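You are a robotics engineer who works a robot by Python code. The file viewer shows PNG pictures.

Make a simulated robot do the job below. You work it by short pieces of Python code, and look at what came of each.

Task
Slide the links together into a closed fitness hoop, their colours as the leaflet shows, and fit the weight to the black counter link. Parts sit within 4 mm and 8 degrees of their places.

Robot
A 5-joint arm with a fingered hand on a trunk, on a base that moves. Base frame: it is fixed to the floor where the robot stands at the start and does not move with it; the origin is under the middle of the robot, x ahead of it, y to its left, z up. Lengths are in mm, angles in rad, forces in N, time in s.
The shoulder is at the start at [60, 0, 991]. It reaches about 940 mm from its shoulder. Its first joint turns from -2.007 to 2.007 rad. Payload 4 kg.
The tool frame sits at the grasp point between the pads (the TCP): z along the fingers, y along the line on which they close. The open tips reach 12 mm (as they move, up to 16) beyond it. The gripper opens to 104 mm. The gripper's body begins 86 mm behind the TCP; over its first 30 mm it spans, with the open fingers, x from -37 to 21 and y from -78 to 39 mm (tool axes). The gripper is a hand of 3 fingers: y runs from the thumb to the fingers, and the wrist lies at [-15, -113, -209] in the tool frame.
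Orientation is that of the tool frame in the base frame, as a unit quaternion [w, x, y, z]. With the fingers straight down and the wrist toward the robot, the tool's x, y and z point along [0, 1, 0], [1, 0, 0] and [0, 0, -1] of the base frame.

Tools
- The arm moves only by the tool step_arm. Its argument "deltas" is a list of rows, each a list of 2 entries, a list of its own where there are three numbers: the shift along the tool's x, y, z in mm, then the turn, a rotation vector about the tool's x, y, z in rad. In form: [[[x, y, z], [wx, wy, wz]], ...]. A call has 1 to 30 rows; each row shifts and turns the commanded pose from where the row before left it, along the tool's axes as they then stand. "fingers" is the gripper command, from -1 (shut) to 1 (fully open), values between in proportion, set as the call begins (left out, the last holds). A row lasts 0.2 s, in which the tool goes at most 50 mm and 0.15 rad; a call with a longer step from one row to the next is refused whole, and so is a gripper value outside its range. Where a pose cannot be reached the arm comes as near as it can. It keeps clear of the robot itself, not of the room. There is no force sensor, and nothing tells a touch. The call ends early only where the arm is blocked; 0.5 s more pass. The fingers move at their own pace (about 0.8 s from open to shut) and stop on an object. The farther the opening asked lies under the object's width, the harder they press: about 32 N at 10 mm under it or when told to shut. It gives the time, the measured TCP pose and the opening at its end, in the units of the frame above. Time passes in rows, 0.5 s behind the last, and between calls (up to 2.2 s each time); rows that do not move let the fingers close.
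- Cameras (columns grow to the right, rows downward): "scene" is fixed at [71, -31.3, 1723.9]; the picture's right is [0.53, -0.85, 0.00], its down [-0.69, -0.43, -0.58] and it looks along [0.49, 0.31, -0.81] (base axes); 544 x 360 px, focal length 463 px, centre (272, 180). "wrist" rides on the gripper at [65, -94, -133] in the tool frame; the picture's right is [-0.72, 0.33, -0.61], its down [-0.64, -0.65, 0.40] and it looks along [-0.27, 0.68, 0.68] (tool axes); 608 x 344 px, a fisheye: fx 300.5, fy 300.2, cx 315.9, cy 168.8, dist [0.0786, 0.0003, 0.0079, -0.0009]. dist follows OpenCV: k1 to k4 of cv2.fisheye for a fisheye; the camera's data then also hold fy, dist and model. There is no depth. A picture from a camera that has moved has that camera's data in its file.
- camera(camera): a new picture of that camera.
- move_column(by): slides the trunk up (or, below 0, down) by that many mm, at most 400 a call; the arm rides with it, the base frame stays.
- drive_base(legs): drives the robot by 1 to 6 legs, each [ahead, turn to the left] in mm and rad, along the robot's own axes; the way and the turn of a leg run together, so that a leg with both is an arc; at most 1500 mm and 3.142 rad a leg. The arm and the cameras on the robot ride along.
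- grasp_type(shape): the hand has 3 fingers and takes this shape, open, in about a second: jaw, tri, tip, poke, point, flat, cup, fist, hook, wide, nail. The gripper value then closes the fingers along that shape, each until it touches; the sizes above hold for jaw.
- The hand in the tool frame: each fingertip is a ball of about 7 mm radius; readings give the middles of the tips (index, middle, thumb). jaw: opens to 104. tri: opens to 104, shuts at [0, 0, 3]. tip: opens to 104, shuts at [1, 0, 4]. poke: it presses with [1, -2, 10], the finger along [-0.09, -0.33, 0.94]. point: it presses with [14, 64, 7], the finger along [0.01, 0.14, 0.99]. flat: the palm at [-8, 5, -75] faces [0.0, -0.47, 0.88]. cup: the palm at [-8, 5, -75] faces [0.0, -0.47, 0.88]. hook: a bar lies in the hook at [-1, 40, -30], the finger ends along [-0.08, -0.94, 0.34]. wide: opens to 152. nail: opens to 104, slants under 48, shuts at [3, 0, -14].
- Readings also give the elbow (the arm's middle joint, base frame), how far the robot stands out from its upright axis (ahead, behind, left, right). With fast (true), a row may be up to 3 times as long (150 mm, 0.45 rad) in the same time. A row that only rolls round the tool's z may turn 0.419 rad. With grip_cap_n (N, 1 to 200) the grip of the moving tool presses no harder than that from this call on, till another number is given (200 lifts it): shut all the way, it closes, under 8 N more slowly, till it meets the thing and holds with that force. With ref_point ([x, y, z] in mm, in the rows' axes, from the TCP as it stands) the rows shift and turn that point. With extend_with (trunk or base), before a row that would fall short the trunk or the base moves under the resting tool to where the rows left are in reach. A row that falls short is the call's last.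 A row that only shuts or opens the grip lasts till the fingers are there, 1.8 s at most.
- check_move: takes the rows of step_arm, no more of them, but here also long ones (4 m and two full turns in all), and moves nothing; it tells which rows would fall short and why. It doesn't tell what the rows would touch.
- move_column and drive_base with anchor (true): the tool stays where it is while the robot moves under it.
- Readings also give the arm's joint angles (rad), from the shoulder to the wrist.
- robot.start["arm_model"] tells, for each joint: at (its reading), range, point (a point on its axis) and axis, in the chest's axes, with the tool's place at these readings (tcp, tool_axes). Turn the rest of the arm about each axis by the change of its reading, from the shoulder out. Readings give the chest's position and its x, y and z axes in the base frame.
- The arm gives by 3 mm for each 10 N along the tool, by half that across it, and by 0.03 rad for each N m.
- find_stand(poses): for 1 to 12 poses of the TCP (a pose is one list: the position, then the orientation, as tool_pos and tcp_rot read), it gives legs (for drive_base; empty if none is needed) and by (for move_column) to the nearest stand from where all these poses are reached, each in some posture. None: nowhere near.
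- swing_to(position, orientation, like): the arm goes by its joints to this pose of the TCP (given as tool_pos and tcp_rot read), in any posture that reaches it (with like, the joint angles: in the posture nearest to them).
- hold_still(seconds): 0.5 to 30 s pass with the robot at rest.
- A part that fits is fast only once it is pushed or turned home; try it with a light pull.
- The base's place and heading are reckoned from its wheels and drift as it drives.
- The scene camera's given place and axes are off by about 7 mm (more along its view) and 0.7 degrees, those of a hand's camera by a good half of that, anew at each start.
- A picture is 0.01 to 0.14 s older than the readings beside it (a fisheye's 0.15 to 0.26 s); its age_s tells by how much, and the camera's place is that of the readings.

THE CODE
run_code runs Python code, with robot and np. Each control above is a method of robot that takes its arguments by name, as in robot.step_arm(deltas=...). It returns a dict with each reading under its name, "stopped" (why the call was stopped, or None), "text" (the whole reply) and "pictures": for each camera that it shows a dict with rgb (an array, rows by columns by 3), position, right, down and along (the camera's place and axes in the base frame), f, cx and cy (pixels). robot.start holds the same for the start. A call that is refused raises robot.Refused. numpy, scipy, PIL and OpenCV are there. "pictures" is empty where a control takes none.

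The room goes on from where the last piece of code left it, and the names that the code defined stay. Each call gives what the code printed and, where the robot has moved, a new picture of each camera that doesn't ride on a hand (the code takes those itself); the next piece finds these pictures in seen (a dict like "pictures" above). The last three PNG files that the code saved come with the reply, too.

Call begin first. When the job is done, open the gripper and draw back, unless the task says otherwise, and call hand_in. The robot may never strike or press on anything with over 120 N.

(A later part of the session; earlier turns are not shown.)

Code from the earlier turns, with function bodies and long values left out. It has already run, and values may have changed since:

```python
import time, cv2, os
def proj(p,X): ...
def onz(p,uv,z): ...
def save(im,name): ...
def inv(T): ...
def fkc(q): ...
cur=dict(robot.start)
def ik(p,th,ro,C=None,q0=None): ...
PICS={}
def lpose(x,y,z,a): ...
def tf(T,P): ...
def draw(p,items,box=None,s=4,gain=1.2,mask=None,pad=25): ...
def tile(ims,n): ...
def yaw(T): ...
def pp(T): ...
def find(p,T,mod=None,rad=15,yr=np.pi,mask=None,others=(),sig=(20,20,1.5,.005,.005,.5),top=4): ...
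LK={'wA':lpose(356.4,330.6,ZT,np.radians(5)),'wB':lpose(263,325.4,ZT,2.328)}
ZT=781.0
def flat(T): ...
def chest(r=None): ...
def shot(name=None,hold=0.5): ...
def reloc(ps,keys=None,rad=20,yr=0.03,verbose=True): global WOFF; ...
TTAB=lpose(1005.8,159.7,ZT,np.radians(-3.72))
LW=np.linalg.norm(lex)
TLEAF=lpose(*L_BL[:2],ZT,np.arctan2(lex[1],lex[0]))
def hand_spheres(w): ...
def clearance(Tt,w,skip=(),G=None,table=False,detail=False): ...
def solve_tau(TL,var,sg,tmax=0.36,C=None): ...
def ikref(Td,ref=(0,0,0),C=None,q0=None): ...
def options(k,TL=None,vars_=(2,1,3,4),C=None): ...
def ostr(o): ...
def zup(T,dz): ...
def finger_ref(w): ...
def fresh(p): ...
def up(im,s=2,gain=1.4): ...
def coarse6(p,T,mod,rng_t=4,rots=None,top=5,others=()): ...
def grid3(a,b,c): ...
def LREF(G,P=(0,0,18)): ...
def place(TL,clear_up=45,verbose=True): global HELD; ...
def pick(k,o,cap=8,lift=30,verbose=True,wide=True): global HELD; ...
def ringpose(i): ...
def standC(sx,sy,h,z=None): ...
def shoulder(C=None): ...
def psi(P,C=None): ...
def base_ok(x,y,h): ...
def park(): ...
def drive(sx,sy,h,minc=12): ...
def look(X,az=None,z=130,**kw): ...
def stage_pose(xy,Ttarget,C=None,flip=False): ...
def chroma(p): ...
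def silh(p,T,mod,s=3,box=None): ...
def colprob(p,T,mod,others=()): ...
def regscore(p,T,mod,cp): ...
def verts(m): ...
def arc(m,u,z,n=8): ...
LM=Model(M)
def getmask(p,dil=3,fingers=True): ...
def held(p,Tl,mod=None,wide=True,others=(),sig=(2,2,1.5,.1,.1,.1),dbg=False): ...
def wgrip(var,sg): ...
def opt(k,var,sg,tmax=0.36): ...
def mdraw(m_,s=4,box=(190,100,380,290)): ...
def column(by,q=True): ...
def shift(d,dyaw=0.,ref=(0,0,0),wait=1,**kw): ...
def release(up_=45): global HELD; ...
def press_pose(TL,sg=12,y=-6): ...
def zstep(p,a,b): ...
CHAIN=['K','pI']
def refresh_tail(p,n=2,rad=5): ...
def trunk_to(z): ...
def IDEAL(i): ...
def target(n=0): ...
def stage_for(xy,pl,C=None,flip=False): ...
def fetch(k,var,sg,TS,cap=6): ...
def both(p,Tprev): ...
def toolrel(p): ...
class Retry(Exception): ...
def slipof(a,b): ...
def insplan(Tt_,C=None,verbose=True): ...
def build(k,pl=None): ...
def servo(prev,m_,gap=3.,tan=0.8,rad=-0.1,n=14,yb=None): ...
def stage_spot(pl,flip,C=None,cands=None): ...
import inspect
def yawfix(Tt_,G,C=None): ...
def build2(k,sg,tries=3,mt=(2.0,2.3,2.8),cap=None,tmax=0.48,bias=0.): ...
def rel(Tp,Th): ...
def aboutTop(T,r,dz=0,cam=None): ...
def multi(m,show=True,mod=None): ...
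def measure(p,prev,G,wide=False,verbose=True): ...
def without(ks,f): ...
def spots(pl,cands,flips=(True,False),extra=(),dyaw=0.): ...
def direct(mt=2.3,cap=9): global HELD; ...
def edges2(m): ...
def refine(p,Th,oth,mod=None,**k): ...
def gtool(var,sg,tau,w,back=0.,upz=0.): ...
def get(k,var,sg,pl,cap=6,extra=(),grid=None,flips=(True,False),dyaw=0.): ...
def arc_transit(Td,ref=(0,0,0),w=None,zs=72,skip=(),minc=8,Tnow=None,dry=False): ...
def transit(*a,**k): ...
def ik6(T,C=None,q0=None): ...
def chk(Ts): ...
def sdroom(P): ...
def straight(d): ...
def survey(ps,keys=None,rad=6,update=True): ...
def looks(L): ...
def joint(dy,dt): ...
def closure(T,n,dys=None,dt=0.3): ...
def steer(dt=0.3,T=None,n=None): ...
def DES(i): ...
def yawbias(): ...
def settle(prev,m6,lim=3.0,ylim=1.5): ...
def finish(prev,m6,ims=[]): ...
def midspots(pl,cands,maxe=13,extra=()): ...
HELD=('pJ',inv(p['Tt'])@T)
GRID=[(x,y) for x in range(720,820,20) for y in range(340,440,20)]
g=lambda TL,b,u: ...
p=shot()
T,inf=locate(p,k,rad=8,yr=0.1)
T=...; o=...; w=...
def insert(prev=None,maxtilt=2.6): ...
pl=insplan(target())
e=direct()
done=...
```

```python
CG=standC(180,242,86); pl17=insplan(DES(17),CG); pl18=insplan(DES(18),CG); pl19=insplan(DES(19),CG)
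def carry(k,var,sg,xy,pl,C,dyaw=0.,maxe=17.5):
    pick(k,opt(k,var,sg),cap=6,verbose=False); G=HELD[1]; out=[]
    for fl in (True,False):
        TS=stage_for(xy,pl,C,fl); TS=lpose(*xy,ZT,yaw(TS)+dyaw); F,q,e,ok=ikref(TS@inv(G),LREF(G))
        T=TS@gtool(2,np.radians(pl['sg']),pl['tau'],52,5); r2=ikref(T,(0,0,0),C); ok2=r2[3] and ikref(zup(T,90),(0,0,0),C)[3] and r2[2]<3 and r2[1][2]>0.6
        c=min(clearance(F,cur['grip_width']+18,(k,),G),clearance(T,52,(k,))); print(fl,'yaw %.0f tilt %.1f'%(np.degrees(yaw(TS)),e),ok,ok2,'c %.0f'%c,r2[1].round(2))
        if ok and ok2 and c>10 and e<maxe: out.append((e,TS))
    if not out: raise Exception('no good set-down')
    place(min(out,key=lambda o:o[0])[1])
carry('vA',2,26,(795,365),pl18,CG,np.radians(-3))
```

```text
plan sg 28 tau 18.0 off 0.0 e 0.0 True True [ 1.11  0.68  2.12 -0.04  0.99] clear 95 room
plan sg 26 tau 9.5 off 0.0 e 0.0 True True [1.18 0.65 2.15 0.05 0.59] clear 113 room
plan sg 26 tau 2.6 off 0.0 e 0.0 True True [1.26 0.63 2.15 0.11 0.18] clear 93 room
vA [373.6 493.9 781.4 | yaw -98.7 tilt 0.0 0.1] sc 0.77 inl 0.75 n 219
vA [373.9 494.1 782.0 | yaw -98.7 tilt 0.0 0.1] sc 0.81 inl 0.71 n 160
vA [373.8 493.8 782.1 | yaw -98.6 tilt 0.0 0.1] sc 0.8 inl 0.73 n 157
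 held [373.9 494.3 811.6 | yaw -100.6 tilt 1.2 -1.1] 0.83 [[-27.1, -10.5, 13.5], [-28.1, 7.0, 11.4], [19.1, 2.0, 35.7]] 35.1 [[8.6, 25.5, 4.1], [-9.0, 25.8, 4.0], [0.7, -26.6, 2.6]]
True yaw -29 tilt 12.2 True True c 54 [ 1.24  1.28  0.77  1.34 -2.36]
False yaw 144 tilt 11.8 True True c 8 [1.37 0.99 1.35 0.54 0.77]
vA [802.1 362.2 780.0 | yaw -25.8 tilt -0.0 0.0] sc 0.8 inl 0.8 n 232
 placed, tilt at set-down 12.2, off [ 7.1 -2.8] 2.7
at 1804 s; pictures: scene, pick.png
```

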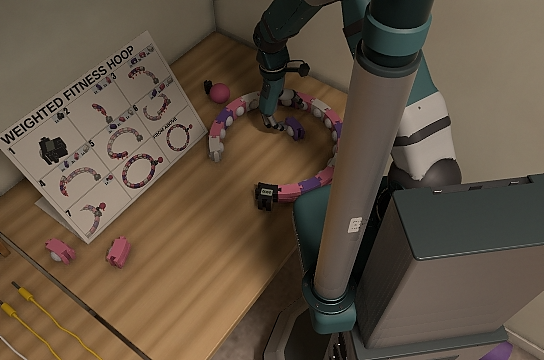

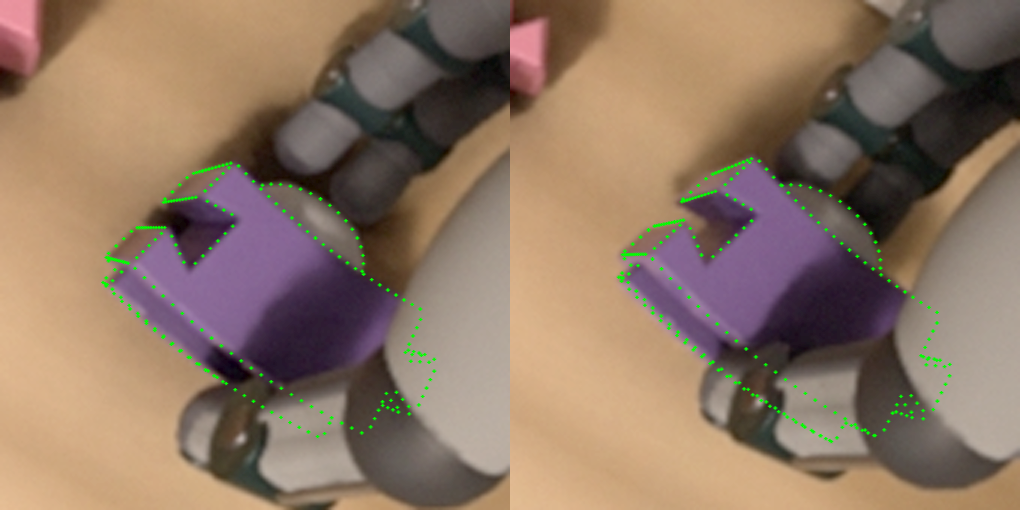

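```python
carry('pB',2,26,(715,430),pl17,CG,np.radians(-5))
o=opt('pA',2,27); w=o['wg']+9; T=LK['pA']@gtool(2,o['sg'],o['tau'],w,4.5,75); print(ikref(T)[1:],clearance(T,w,('pA',),detail=True))
transit(T,finger_ref(w),w=w,skip=('pA',)); p=shot()
T,inf=find(p,LK['pA'],LM,rad=25,yr=0.5,mask=p['mask'],sig=(20,20,1.0,.003,.003,.5),top=4); print(pp(T),inf)
save(draw(p,[(T,LM)],(0,0,608,344),2,1.4),'v.png')
```

```text
pB [279.3 503.5 782.2 | yaw -69.9 tilt 0.0 -0.0] sc 0.71 inl 0.78 n 217
pB [278.4 502.9 782.7 | yaw -69.9 tilt 0.0 0.0] sc 0.78 inl 0.81 n 157
pB [278.7 503.3 782.3 | yaw -69.9 tilt 0.1 -0.0] sc 0.75 inl 0.72 n 149
 held [280.8 502.4 811.9 | yaw -70.9 tilt 1.2 -3.1] 0.73 [[-27.5, -8.3, 15.2], [-27.2, 8.9, 15.3], [18.6, 0.5, 36.3]] 34.8 [[7.6, 24.9, 4.7], [-9.5, 24.0, 4.1], [0.7, -26.0, 2.9]]
True yaw -44 tilt 13.7 True True c 4 [ 1.08  1.21  0.94  1.34 -1.93]
False yaw 127 tilt 13.7 True True c 6 [1.24 0.8  1.81 0.18 1.21]
Traceback (most recent call last):
  File "code154", line 1, in <module>
    carry('pB',2,26,(715,430),pl17,CG,np.radians(-5))
    ~~~~~^^^^^^^^^^^^^^^^^^^^^^^^^^^^^^^^^^^^^^^^^^^^
  File "code153", line 9, in carry
    if not out: raise Exception('no good set-down')
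                ^^^^^^^^^^^^^^^^^^^^^^^^^^^^^^^^^^^
Exception: no good set-down
at 1816 s; pictures: scene, pick.png
```

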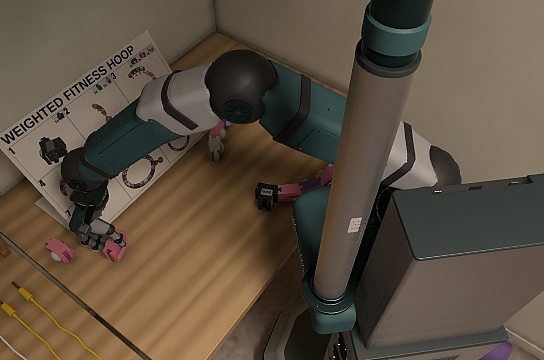

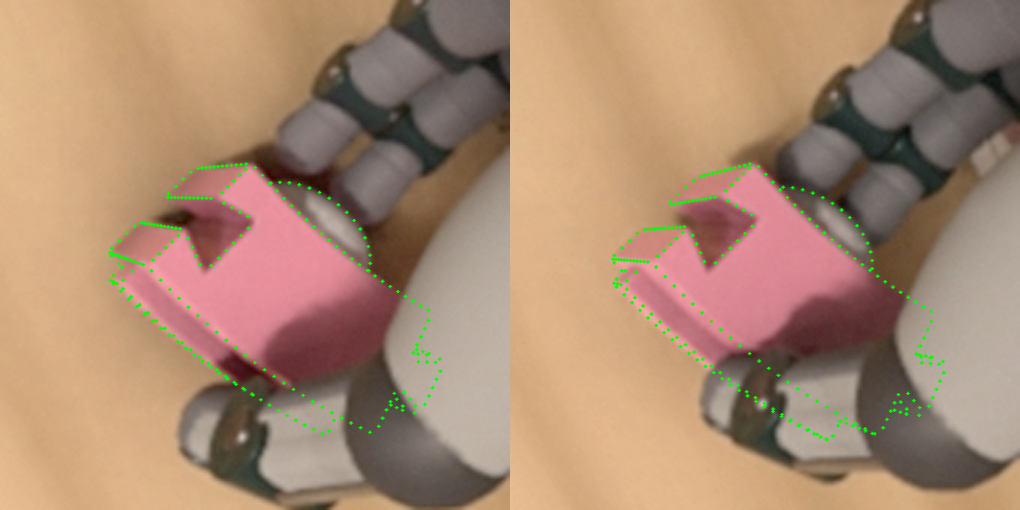

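```python
def setdown(cands,pl,C,dyaw=0.,maxe=17.5,var=2,avoid=()):
    k,G=HELD; out=[]
    for xy in cands:
      for fl in (True,False):
        TS=stage_for(xy,pl,C,fl); TS=lpose(*xy,ZT,yaw(TS)+dyaw); F,q,e,ok=ikref(TS@inv(G),LREF(G))
        if not ok or e>maxe or not ikref(zup(TS,100)@inv(G),LREF(G))[3]: continue
        T=TS@gtool(2,np.radians(pl['sg']),pl['tau'],52,5); r2=ikref(T,(0,0,0),C); ok2=r2[3] and ikref(zup(T,90),(0,0,0),C)[3] and r2[2]<3 and 0.6<r2[1][2]<2.4
        c=min([clearance(F,cur['grip_width']+18,(k,),G),clearance(T,52,(k,))]+[np.linalg.norm(np.array(xy)-a)-85 for a in avoid])
        if ok2 and c>10: out.append((min(c,40)-e,c,e,xy,fl,TS))
    if not out: raise Exception('no good set-down')
    o=max(out,key=lambda o:o[0]); print('set down c %.0f tilt %.1f'%o[1:3],o[3:5],'yaw %.0f'%np.degrees(yaw(o[5]))); place(o[5])
setdown([(x,y) for x in range(460,530,20) for y in range(360,480,20)]+[(x,y) for x in range(680,730,15) for y in range(310,430,20)],pl17,CG,np.radians(-5))
o=opt('pA',2,27); w=o['wg']+9; T=LK['pA']@gtool(2,o['sg'],o['tau'],w,4.5,75); print(ikref(T)[1:],clearance(T,w,('pA',),detail=True))
transit(T,finger_ref(w),w=w,skip=('pA',)); p=shot()
T,inf=find(p,LK['pA'],LM,rad=25,yr=0.5,mask=p['mask'],sig=(20,20,1.0,.003,.003,.5),top=4); print(pp(T),inf)
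save(draw(p,[(T,LM)],(0,0,608,344),2,1.4),'v.png')
```

```text
set down c 55 tilt 10.6 ((460, 360), True) yaw -36
pB [459.9 356.2 780.8 | yaw -41.7 tilt 0.0 -0.1] sc 0.75 inl 0.91 n 227
 placed, tilt at set-down 10.6, off [-0.1 -3.8] -5.3
(array([-1.436,  1.122,  0.851,  0.836, -1.035]), np.float64(0.006820547328315674), np.True_) (np.float64(9.241799856936586), 'room')
[215.2 616.6 780.9 | yaw -0.9 tilt 0.1 -0.1] {'n': 226, 'inl': 0.93, 'rms': 0.35, 'sd': array([0.116, 0.337, 0.548, 0.003, 0.003, 0.004]), 'sc': 0.77}
at 1828 s; pictures: scene, v.png
```

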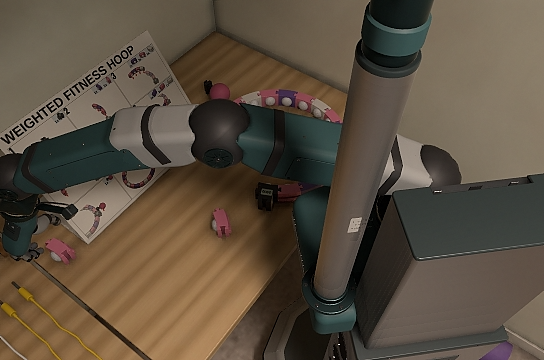

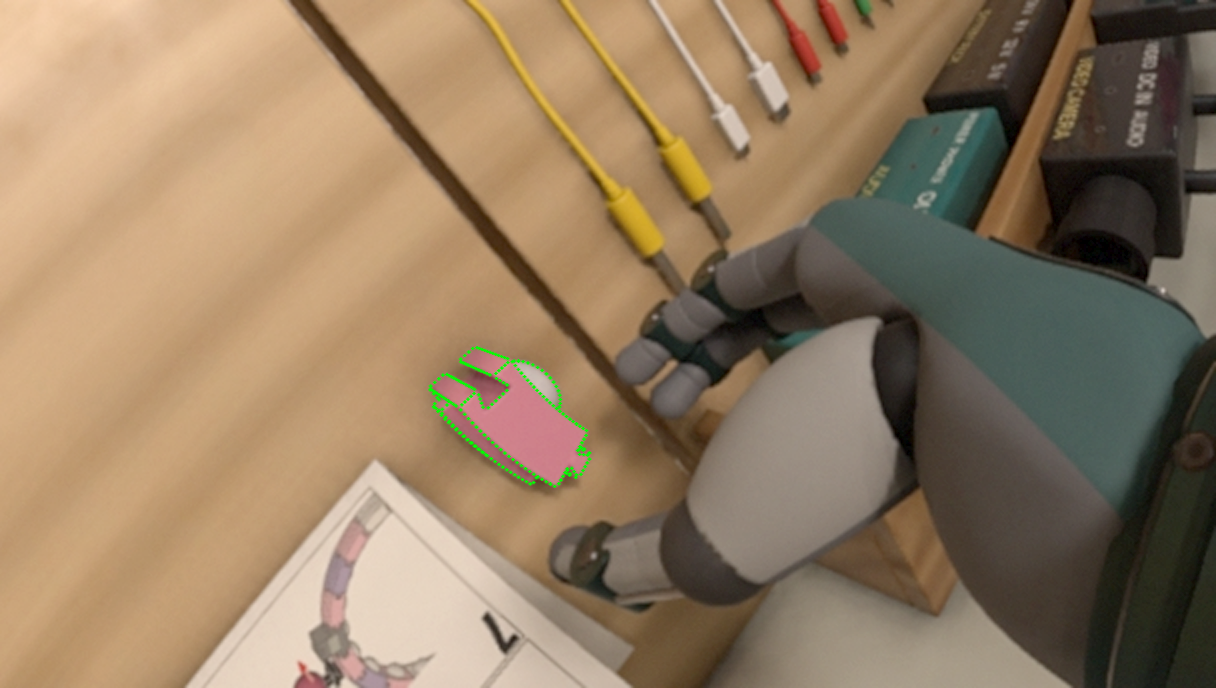

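```python
LK['pA']=flat(T)
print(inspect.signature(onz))
for n,uv,z in (('plug',(340,145),ZT+4),('rack',(352,206),ZT+10),('teal box',(385,172),ZT),('leaflet corner',(188,230),ZT),('leaflet foot',(316,325),ZT),('gap',(300,178),ZT)):
    print(n,np.round(onz(p,uv,z),0))
o=opt('pA',2,27); w=o['wg']+9; T=LK['pA']@gtool(2,o['sg'],o['tau'],w,4.5,0); S=hand_spheres(w); P=tf(T,S[:,:3]); d=sdroom(P)-S[:,3]
for i in np.argsort(d)[:4]: print(P[i].round(),S[i,3].round(),d[i].round(1))
print('min x',(P[:,0]-S[:,3]).min(),P[(P[:,0]-S[:,3]).argmin()])
```

```text
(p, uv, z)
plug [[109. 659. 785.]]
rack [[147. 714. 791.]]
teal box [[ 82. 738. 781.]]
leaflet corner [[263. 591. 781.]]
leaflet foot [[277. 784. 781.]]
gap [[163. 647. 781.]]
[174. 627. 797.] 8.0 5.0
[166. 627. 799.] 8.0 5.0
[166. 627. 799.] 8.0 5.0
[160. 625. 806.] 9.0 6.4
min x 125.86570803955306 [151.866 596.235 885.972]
at 1828 s; pictures: none, as the robot has not moved
```

```python
def sdleaf(P,TL):
    Q=tf(inv(TL),P); front=-(Q[:,1]*np.cos(0.48)-Q[:,2]*np.sin(0.48)); side=np.maximum(-Q[:,0],Q[:,0]-LW); top=Q[:,2]-272; back=Q[:,1]-(195-Q[:,2]*0.2)
    A=np.stack([front,side,top,back],1); return np.linalg.norm(np.maximum(A,0),axis=1)+np.minimum(A.max(1),0)
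TL2=TLEAF.copy(); TL2[:2,3]=[263,591]; print(pp(TLEAF))
for u in (0,20,42):
    P=tf(zup(T,u),S[:,:3]); d=sdleaf(P,TL2)-S[:,3]; i=d.argmin(); print(u,P[i].round(),d[i].round(1))
```

```text
[270.0 589.0 781.0 | yaw -3.8 tilt 0.0 0.0]
0 [239. 610. 822.] 17.6
20 [239. 610. 842.] 20.5
42 [239. 610. 864.] 26.3
at 1828 s; pictures: none, as the robot has not moved
```

```python
MINC=3
try:
    pick('pA',opt('pA',2,27),cap=6,verbose=False)
    setdown([(x,y) for x in range(680,730,15) for y in range(320,440,20)],pl19,CG)
finally: MINC=8
```

```text
pA [215.5 616.9 781.1 | yaw -0.8 tilt 0.1 -0.1] sc 0.79 inl 0.93 n 221
pA [214.9 617.0 780.8 | yaw -0.9 tilt 0.1 -0.0] sc 0.79 inl 0.89 n 158
pA [215.4 616.4 780.2 | yaw -1.2 tilt 0.1 -0.0] sc 0.78 inl 0.87 n 144
 held [217.7 615.9 811.1 | yaw -2.7 tilt -1.6 -2.9] 0.79 [[-27.3, -6.8, 11.4], [-27.2, 8.6, 16.8], [19.6, -4.7, 34.3]] 36.0 [[8.4, 25.6, 3.6], [-7.9, 25.2, 3.3], [-0.1, -25.9, 3.0]]
Traceback (most recent call last):
  File "code158", line 4, in <module>
    setdown([(x,y) for x in range(680,730,15) for y in range(320,440,20)],pl19,CG)
    ~~~~~~~^^^^^^^^^^^^^^^^^^^^^^^^^^^^^^^^^^^^^^^^^^^^^^^^^^^^^^^^^^^^^^^^^^^^^^^
  File "code155", line 10, in setdown
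    if not out: raise Exception('no good set-down')
                ^^^^^^^^^^^^^^^^^^^^^^^^^^^^^^^^^^^
Exception: no good set-down
at 1836 s; pictures: scene, pick.png
```

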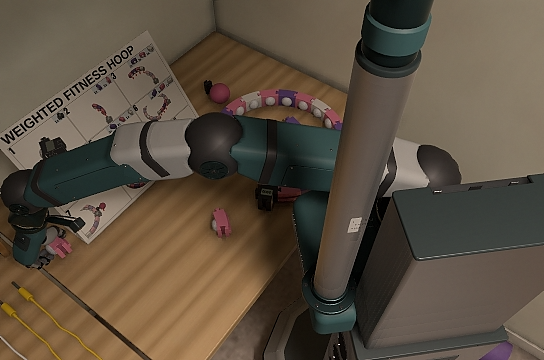

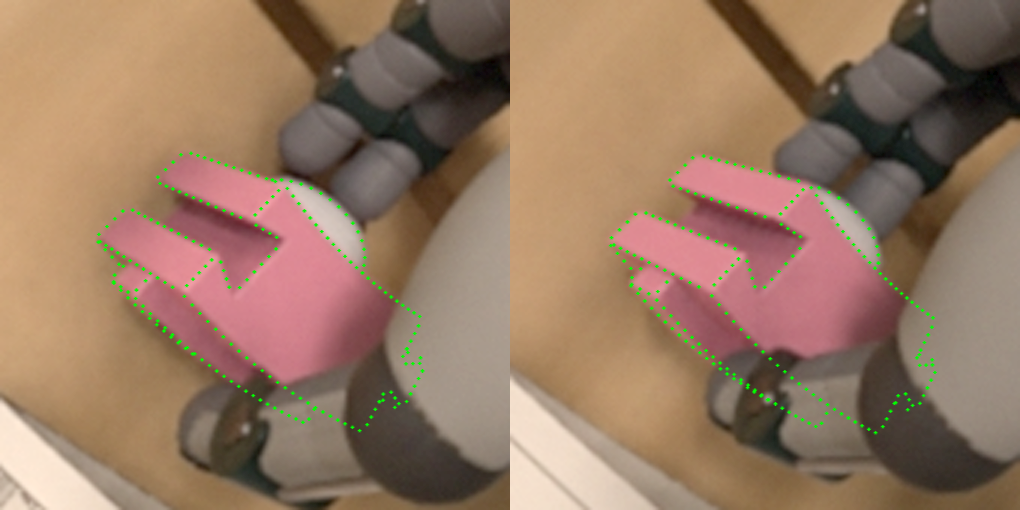

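```python
G=HELD[1]
for xy in ((690,330),(700,345),(690,400),(700,420)):
  for a in (-20,160):
    TS=lpose(*xy,ZT,np.radians(a)); F,q,e,ok=ikref(TS@inv(G),LREF(G)); print(xy,a,'%.1f'%e,ok,q.round(2),clearance(F,54,('pA',),G,detail=True),[ostr(o) for o in options('pA',TS,(1,2),CG) if o['sg']>0.45])
```

```text
(690, 330) -20 12.0 True [-0.64  0.54  2.46 -0.18 -1.53] (np.float64(2.962209211647682), 'K') ['V1 s27 t5 e0.0 c26(vA) ro0.5', 'V2 s27 t7 e0.0 c16(K) ro-2.5']
(690, 330) 160 16.2 True [-0.4   0.67  2.08  0.64  1.36] (np.float64(8.957454437531766), 'vA') ['V1 s27 t7 e0.0 c19(K) ro-2.5', 'V2 s27 t5 e0.0 c24(vA) ro0.5']
(700, 345) -20 12.3 True [-0.63  0.55  2.41 -0.14 -1.55] (np.float64(16.1799377011346), 'K') ['V1 s27 t5 e0.0 c11(vA) ro0.5', 'V2 s27 t7 e0.0 c32(K) ro-2.5']
(700, 345) 160 16.2 True [-0.39  0.7   2.02  0.67  1.35] (np.float64(-4.7122788456338185), 'vA') ['V1 s27 t7 e0.0 c35(K) ro-2.5', 'V2 s27 t5 e0.0 c9(vA) ro0.5']
(690, 400) -20 11.3 True [-0.68  0.61  2.25 -0.05 -1.5 ] (np.float64(34.70297181563871), 'wA') ['V1 s27 t7 e0.0 c23(vA) ro0.6', 'V2 s27 t9 e0.0 c30(wA) ro-2.4']
(690, 400) 160 14.9 True [-0.47  0.78  1.83  0.81  1.44] (np.float64(11.678356776834775), 'vA') ['V1 s27 t9 e0.0 c32(wA) ro-2.4', 'V2 s27 t7 e0.0 c19(vA) ro0.6']
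(700, 420) -20 11.5 True [-0.67  0.64  2.18  0.   -1.51] (np.float64(19.018609210124566), 'wA') ['V1 s27 t7 e0.0 c21(vA) ro0.6', 'V2 s27 t10 e0.0 c15(wA) ro-2.4']
(700, 420) 160 15.0 True [-0.47  0.82  1.74  0.85  1.43] (np.float64(13.134136597149045), 'vA') ['V1 s27 t9 e0.0 c18(wA) ro-2.4', 'V2 s27 t7 e0.0 c17(vA) ro0.6']
at 1836 s; pictures: none, as the robot has not moved
```

```python
MINC=3
try: place(lpose(700,385,ZT,np.radians(-20)))
finally: MINC=8
for i in (17,18,19): insplan(DES(i),CG)
print([ostr(o) for o in options('vA',None,(2,),CG)],[ostr(o) for o in options('pB',None,(2,),CG)])
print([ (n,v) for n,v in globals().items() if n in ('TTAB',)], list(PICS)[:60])
```

```text
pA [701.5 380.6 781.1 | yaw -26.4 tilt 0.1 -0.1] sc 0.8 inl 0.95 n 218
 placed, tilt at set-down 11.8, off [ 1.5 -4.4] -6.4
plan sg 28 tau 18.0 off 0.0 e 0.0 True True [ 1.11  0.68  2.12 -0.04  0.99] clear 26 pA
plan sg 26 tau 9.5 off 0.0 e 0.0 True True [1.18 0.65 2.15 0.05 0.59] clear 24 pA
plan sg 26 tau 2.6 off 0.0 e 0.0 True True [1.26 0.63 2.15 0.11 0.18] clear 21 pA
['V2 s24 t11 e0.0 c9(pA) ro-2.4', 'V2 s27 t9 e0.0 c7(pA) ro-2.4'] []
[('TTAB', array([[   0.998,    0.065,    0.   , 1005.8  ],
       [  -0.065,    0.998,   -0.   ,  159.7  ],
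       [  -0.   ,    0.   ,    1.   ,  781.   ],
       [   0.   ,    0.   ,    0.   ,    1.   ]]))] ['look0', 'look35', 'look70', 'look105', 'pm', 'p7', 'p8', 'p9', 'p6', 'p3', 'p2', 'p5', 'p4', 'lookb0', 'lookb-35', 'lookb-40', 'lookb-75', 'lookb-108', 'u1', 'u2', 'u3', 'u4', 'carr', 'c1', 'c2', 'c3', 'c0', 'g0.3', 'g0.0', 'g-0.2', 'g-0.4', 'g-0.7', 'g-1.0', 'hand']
at 1845 s; pictures: scene
```

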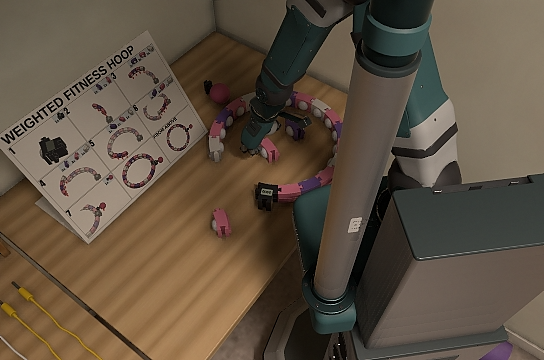

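```python
ims=[]
a=np.linspace(0,2*np.pi,120); B=np.stack([CG[0,3]+326*np.cos(a),CG[1,3]+326*np.sin(a),0*a+20],1)
for n in ('u1','u2','u3','u4','look35','look70'):
    q=PICS[n]; im=up(q['rgb'],1.5,1.8) if False else cv2.resize(np.clip(q['rgb']*1.8,0,255).astype(np.uint8),None,fx=1.5,fy=1.5)
    print(n,np.round(q['position']),np.round(q['along'],2))
    ok=((B-q['position'])@np.array(q['along']))>50
    if ok.any():
        for u in proj(q,B[ok]): cv2.circle(im,(int(u[0]*1.5),int(u[1]*1.5)),2,(0,255,0),-1)
    ims.append(im)
save(tile(ims,2),'v.png')
```

```text
u1 [ 492. -154.  722.] [ 0.18 -0.24 -0.95]
u2 [ 563. -218.  723.] [-0.24 -0.17 -0.95]
u3 [ 392. -200.  701.] [ 0.51  0.05 -0.86]
u4 [ 455. -234.  731.] [-0.22  0.27 -0.94]
look35 [ 330.  284. 1234.] [ 0.8   0.22 -0.56]
look70 [ 115.  386. 1236.] [ 0.52  0.64 -0.56]
at 1845 s; pictures: v.png
```

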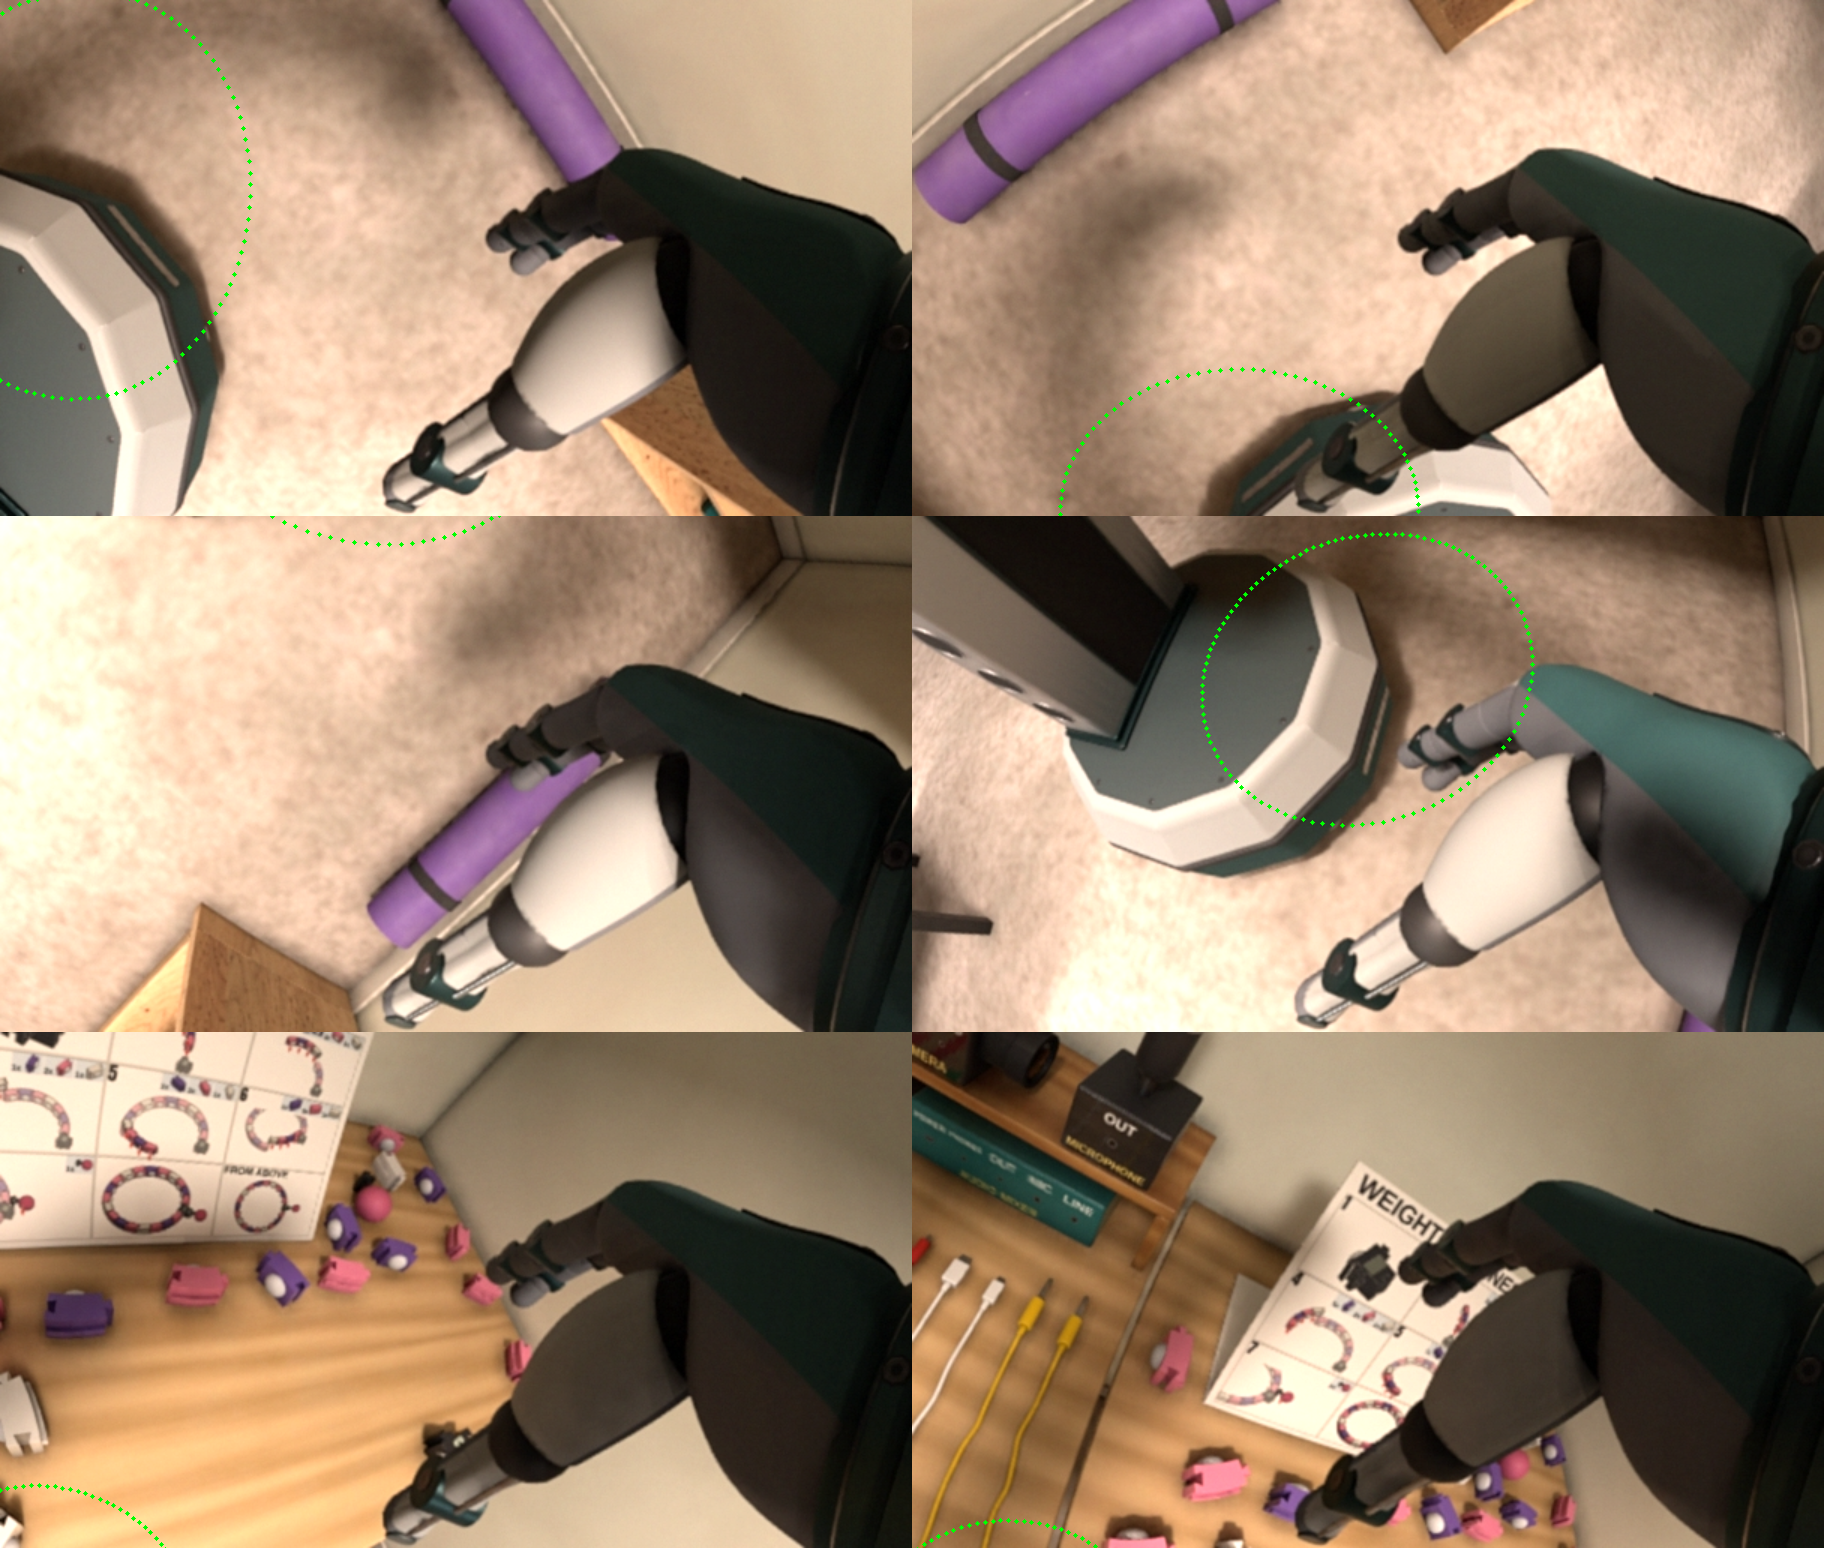

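```python
ims=[]
col=tf(CG,[[5,140,0],[5,-145,0],[-135,-145,0],[-135,140,0],[5,140,0]]); col[:,2]=ZT
B=np.vstack([np.linspace(a,b,15) for a,b in zip(col,col[1:])])
for n in ('look105','look70'):
    q=PICS[n]; im=cv2.resize(np.clip(q['rgb']*1.5,0,255).astype(np.uint8),None,fx=2.5,fy=2.5)
    print(n,np.round(q['position']),np.round(q['along'],2))
    ok=((B-q['position'])@np.array(q['along']))>50
    for u in proj(q,B[ok]): cv2.circle(im,(int(u[0]*2.5),int(u[1]*2.5)),2,(0,255,0),-1)
    ims.append(im)
save(tile(ims,1),'v.png')
```

```text
look105 [-116.  344. 1236.] [ 0.05  0.83 -0.56]
look70 [ 115.  386. 1236.] [ 0.52  0.64 -0.56]
at 1845 s; pictures: v.png
```

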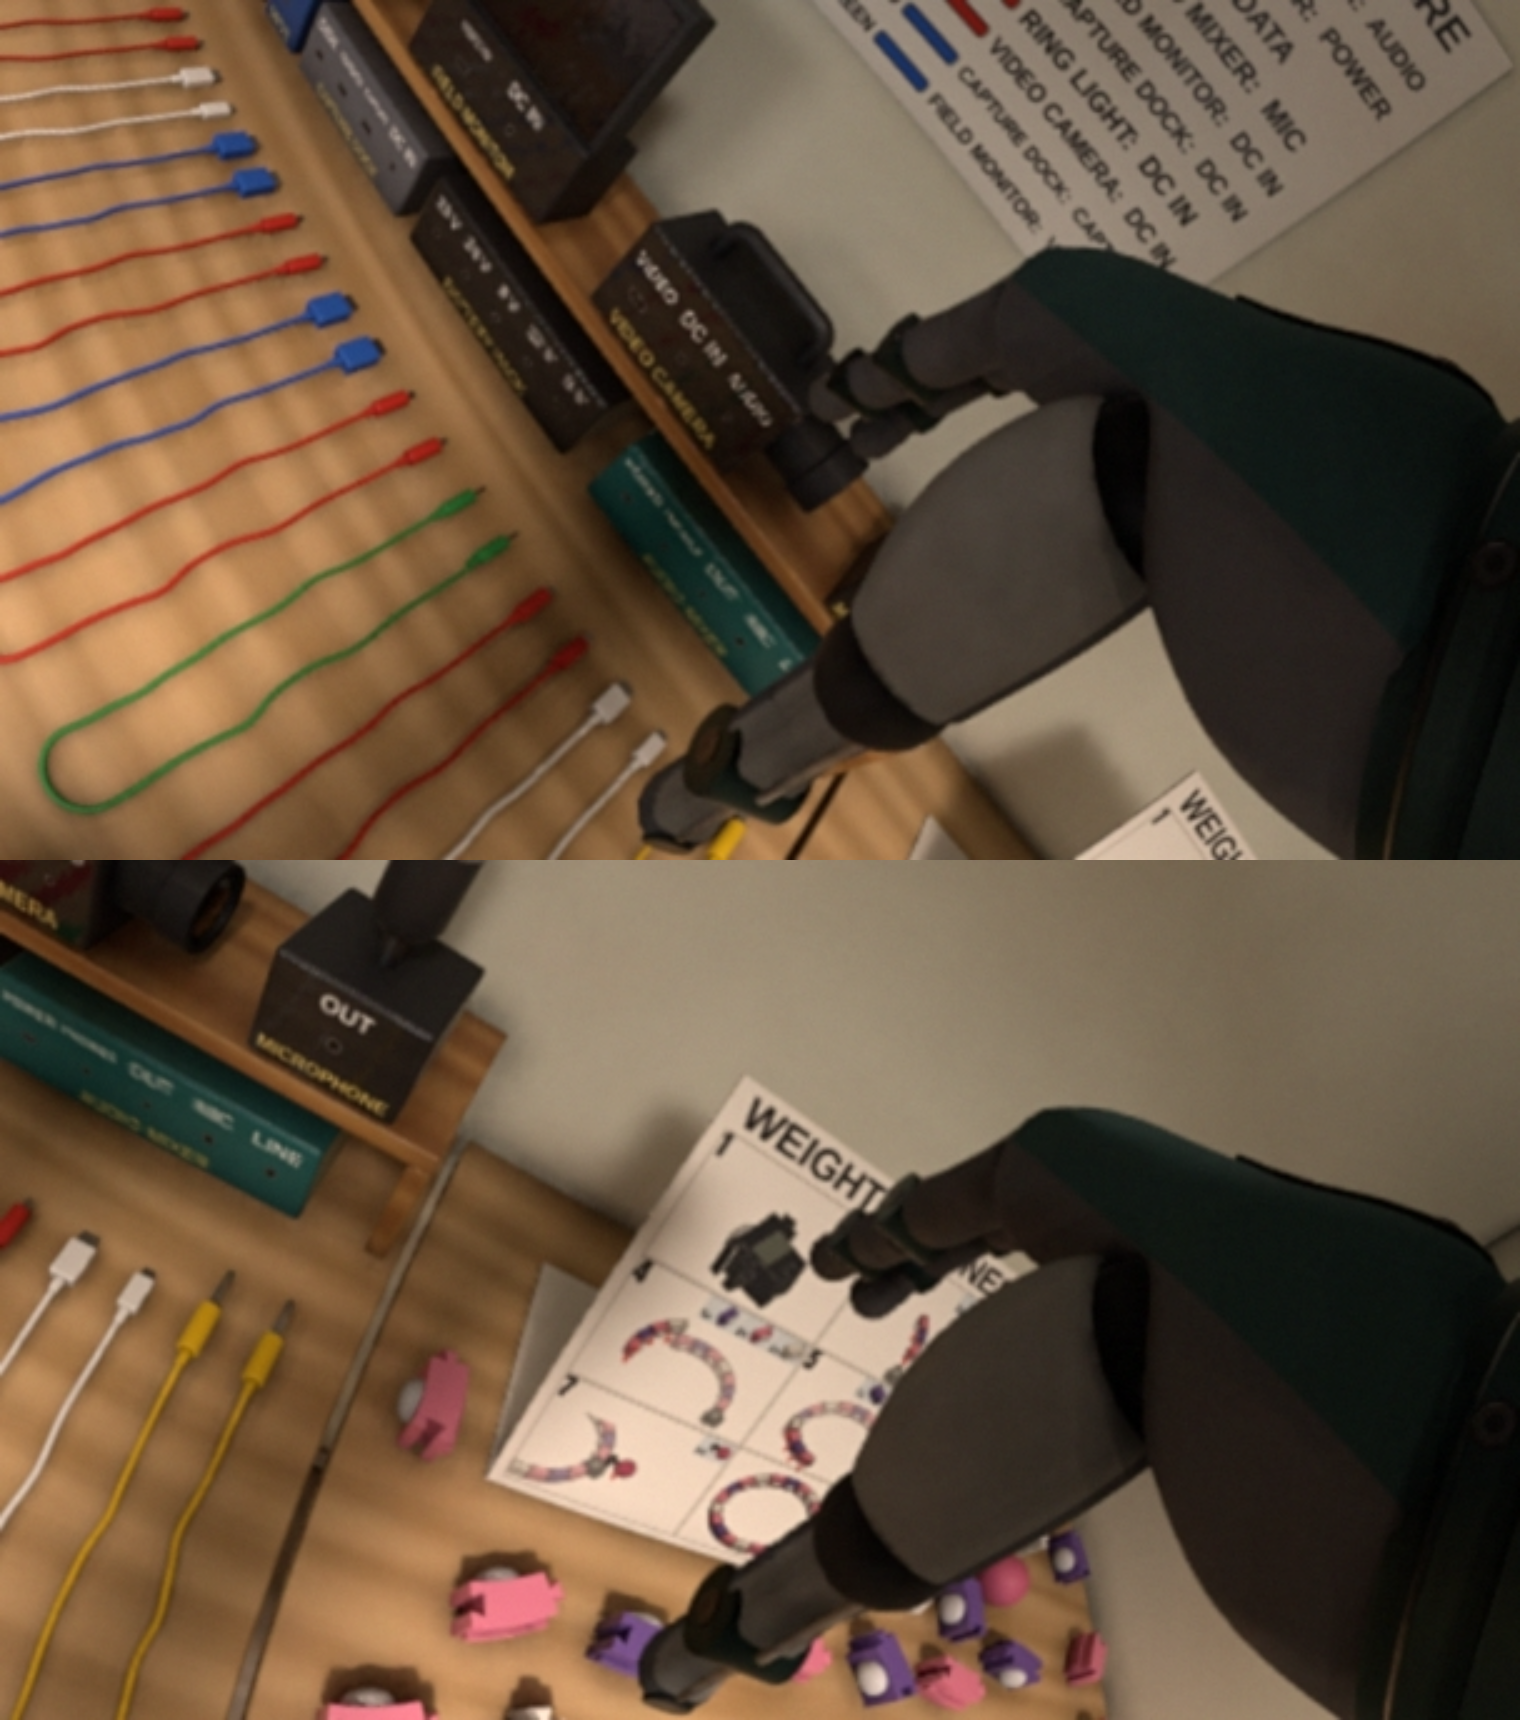

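```python
drive(170,85,86)
ps=looks([(520,330,150)]); reloc(ps,CHAIN+['pB'])
C=chest(); q,ok=ik(np.array([150,400,ZT+190.]),-0.1,0.3); print(q,ok,clearance(C@fkc(q),52,detail=True))
transit(C@fkc(q),zs=150); p=shot()
im=cv2.resize(np.clip(p['rgb']*1.3,0,255).astype(np.uint8),None,fx=2.5,fy=2.5)
E=tf(TTAB,np.stack([np.linspace(-1100,-700,30),np.zeros(30),np.zeros(30)],1))
for PP,c in ((B,(0,255,0)),(E,(0,255,255))):
    for u in proj(p,PP): cv2.circle(im,(int(u[0]*2.5),int(u[1]*2.5)),2,c,-1)
save(im,'v.png')
```

```text
legs [[0.0, -0.88], [-361.58, 0.0], [0.0, 1.69]] room 21
shoulder [ 167.   82. 1108.] heading 86.9
   K [ 1.6 -4.9  0. ] -0.5 0.69
   pB [ 1.9 -4.6  0.2] -0.0 0.82
reloc n=2 shift [-1.7  4.8] rot 0.20 res 0.1
[-0.02   0.179  2.21   0.853  0.3  ] True (np.float64(129.97127985091151), 'room')
at 1866 s; pictures: scene, v.png
```

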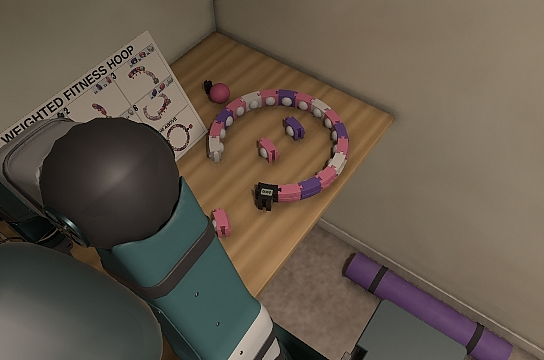

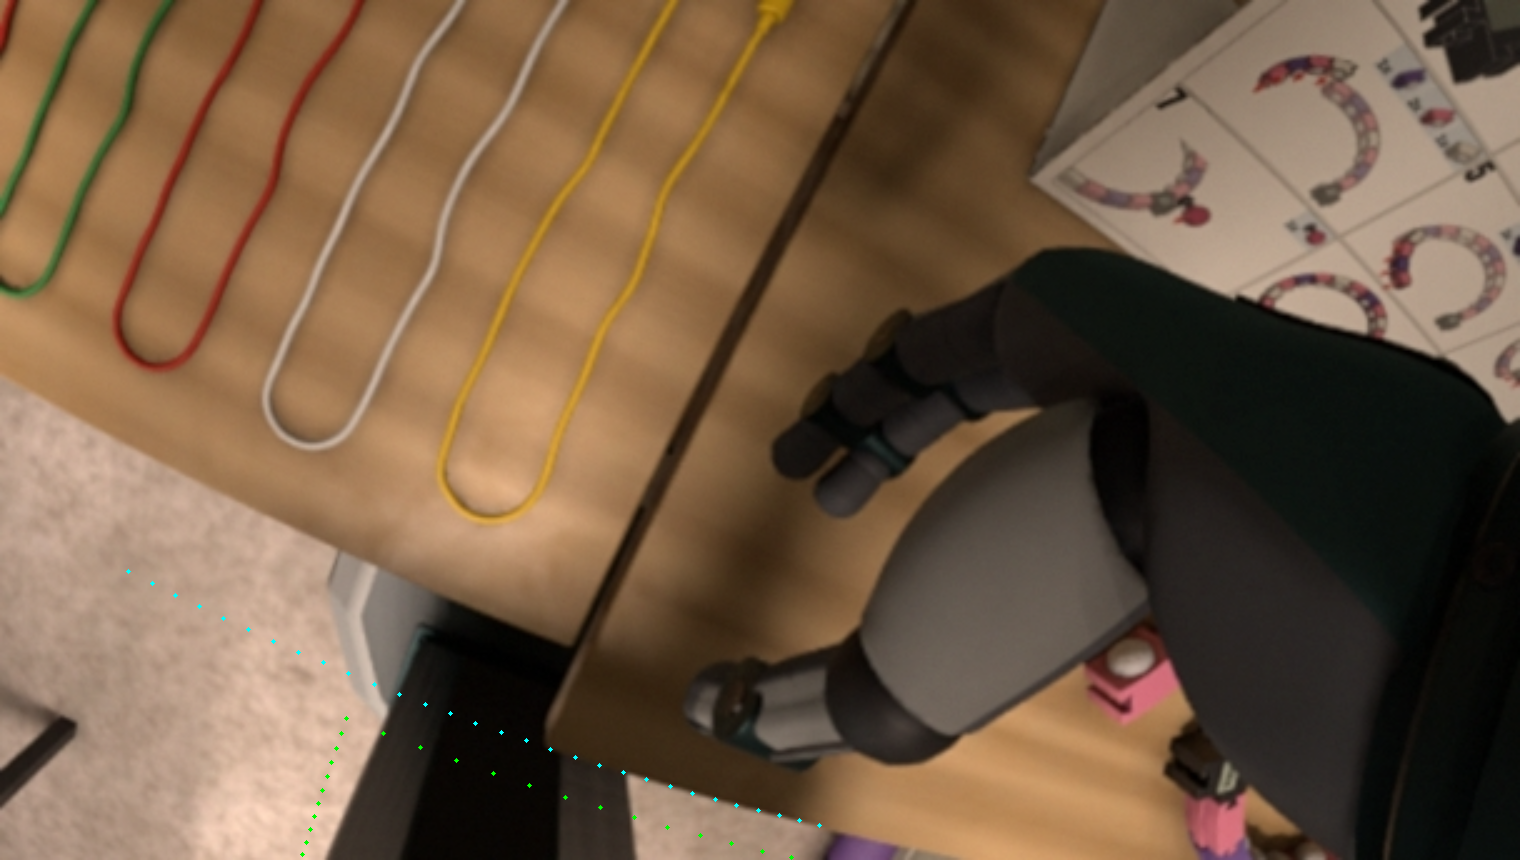

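```python
print(np.round(onz(p,(30,290),0)))
straight(153); ps=looks([(600,380,150),(660,440,140)]); reloc(ps,CHAIN+['pB','pA','vA'])
pl=insplan(target()); print(opt('pB',2,28,0.48))
AIMS=((-0.3,1.1),(-0.85,1.3),(0.25,1.1),(-0.3,1.8))
```

```text
[[-551. -575.    0.]]
shoulder [ 171.  238. 1109.] heading 87.4
   K [-1.4  0.6  0.9] -0.3 0.67
   pI [-1.7  0.3  0. ] 0.8 0.68
   wC [-2.3  0.7  0.1] 0.5 0.75
   pG [-2.7 -0.2 -0.1] -0.7 0.73
   wA [-2.1  1.4 -0.7] 0.0 0.72
   pB [-1.8 -0.   0.1] 0.2 0.8
   pA [-1.5  0.5  0.1] 0.2 0.82
   vA [-1.3  0.5 -0.9] 0.4 0.85
   K [-0.3  0.3  0.7] 0.0 0.69
   wD [-1.2  0.1  0.4] 0.3 0.72
   vE [-1.2 -1.3 -0.4] -2.1 0.64
   pE [ 1.9  0.6 -0.1] -1.2 0.64
   wB [-0.4  1.   0.2] -0.4 0.56
   vC [-2.6  0.8  0.4] -0.7 0.67
   pF [-2.2  0.5  0.9] 0.3 0.76
   wA [-1.5  0.7 -0.1] -0.1 0.74
   pA [-0.4  0.1  0.4] 0.1 0.79
reloc n=17 shift [ 1.5 -0.4] rot -0.01 res 0.9
plan sg 28 tau 18.6 off 0.0 e 0.0 True True [ 1.13  0.69  2.1  -0.04  1.  ] clear 28 pA
{'var': 2, 'sg': np.float64(0.4886921905584123), 'tau': np.float64(0.48), 'off': np.float64(0.6039506869330098), 'wg': np.float64(42.0390419811771)}
at 1875 s; pictures: scene
```

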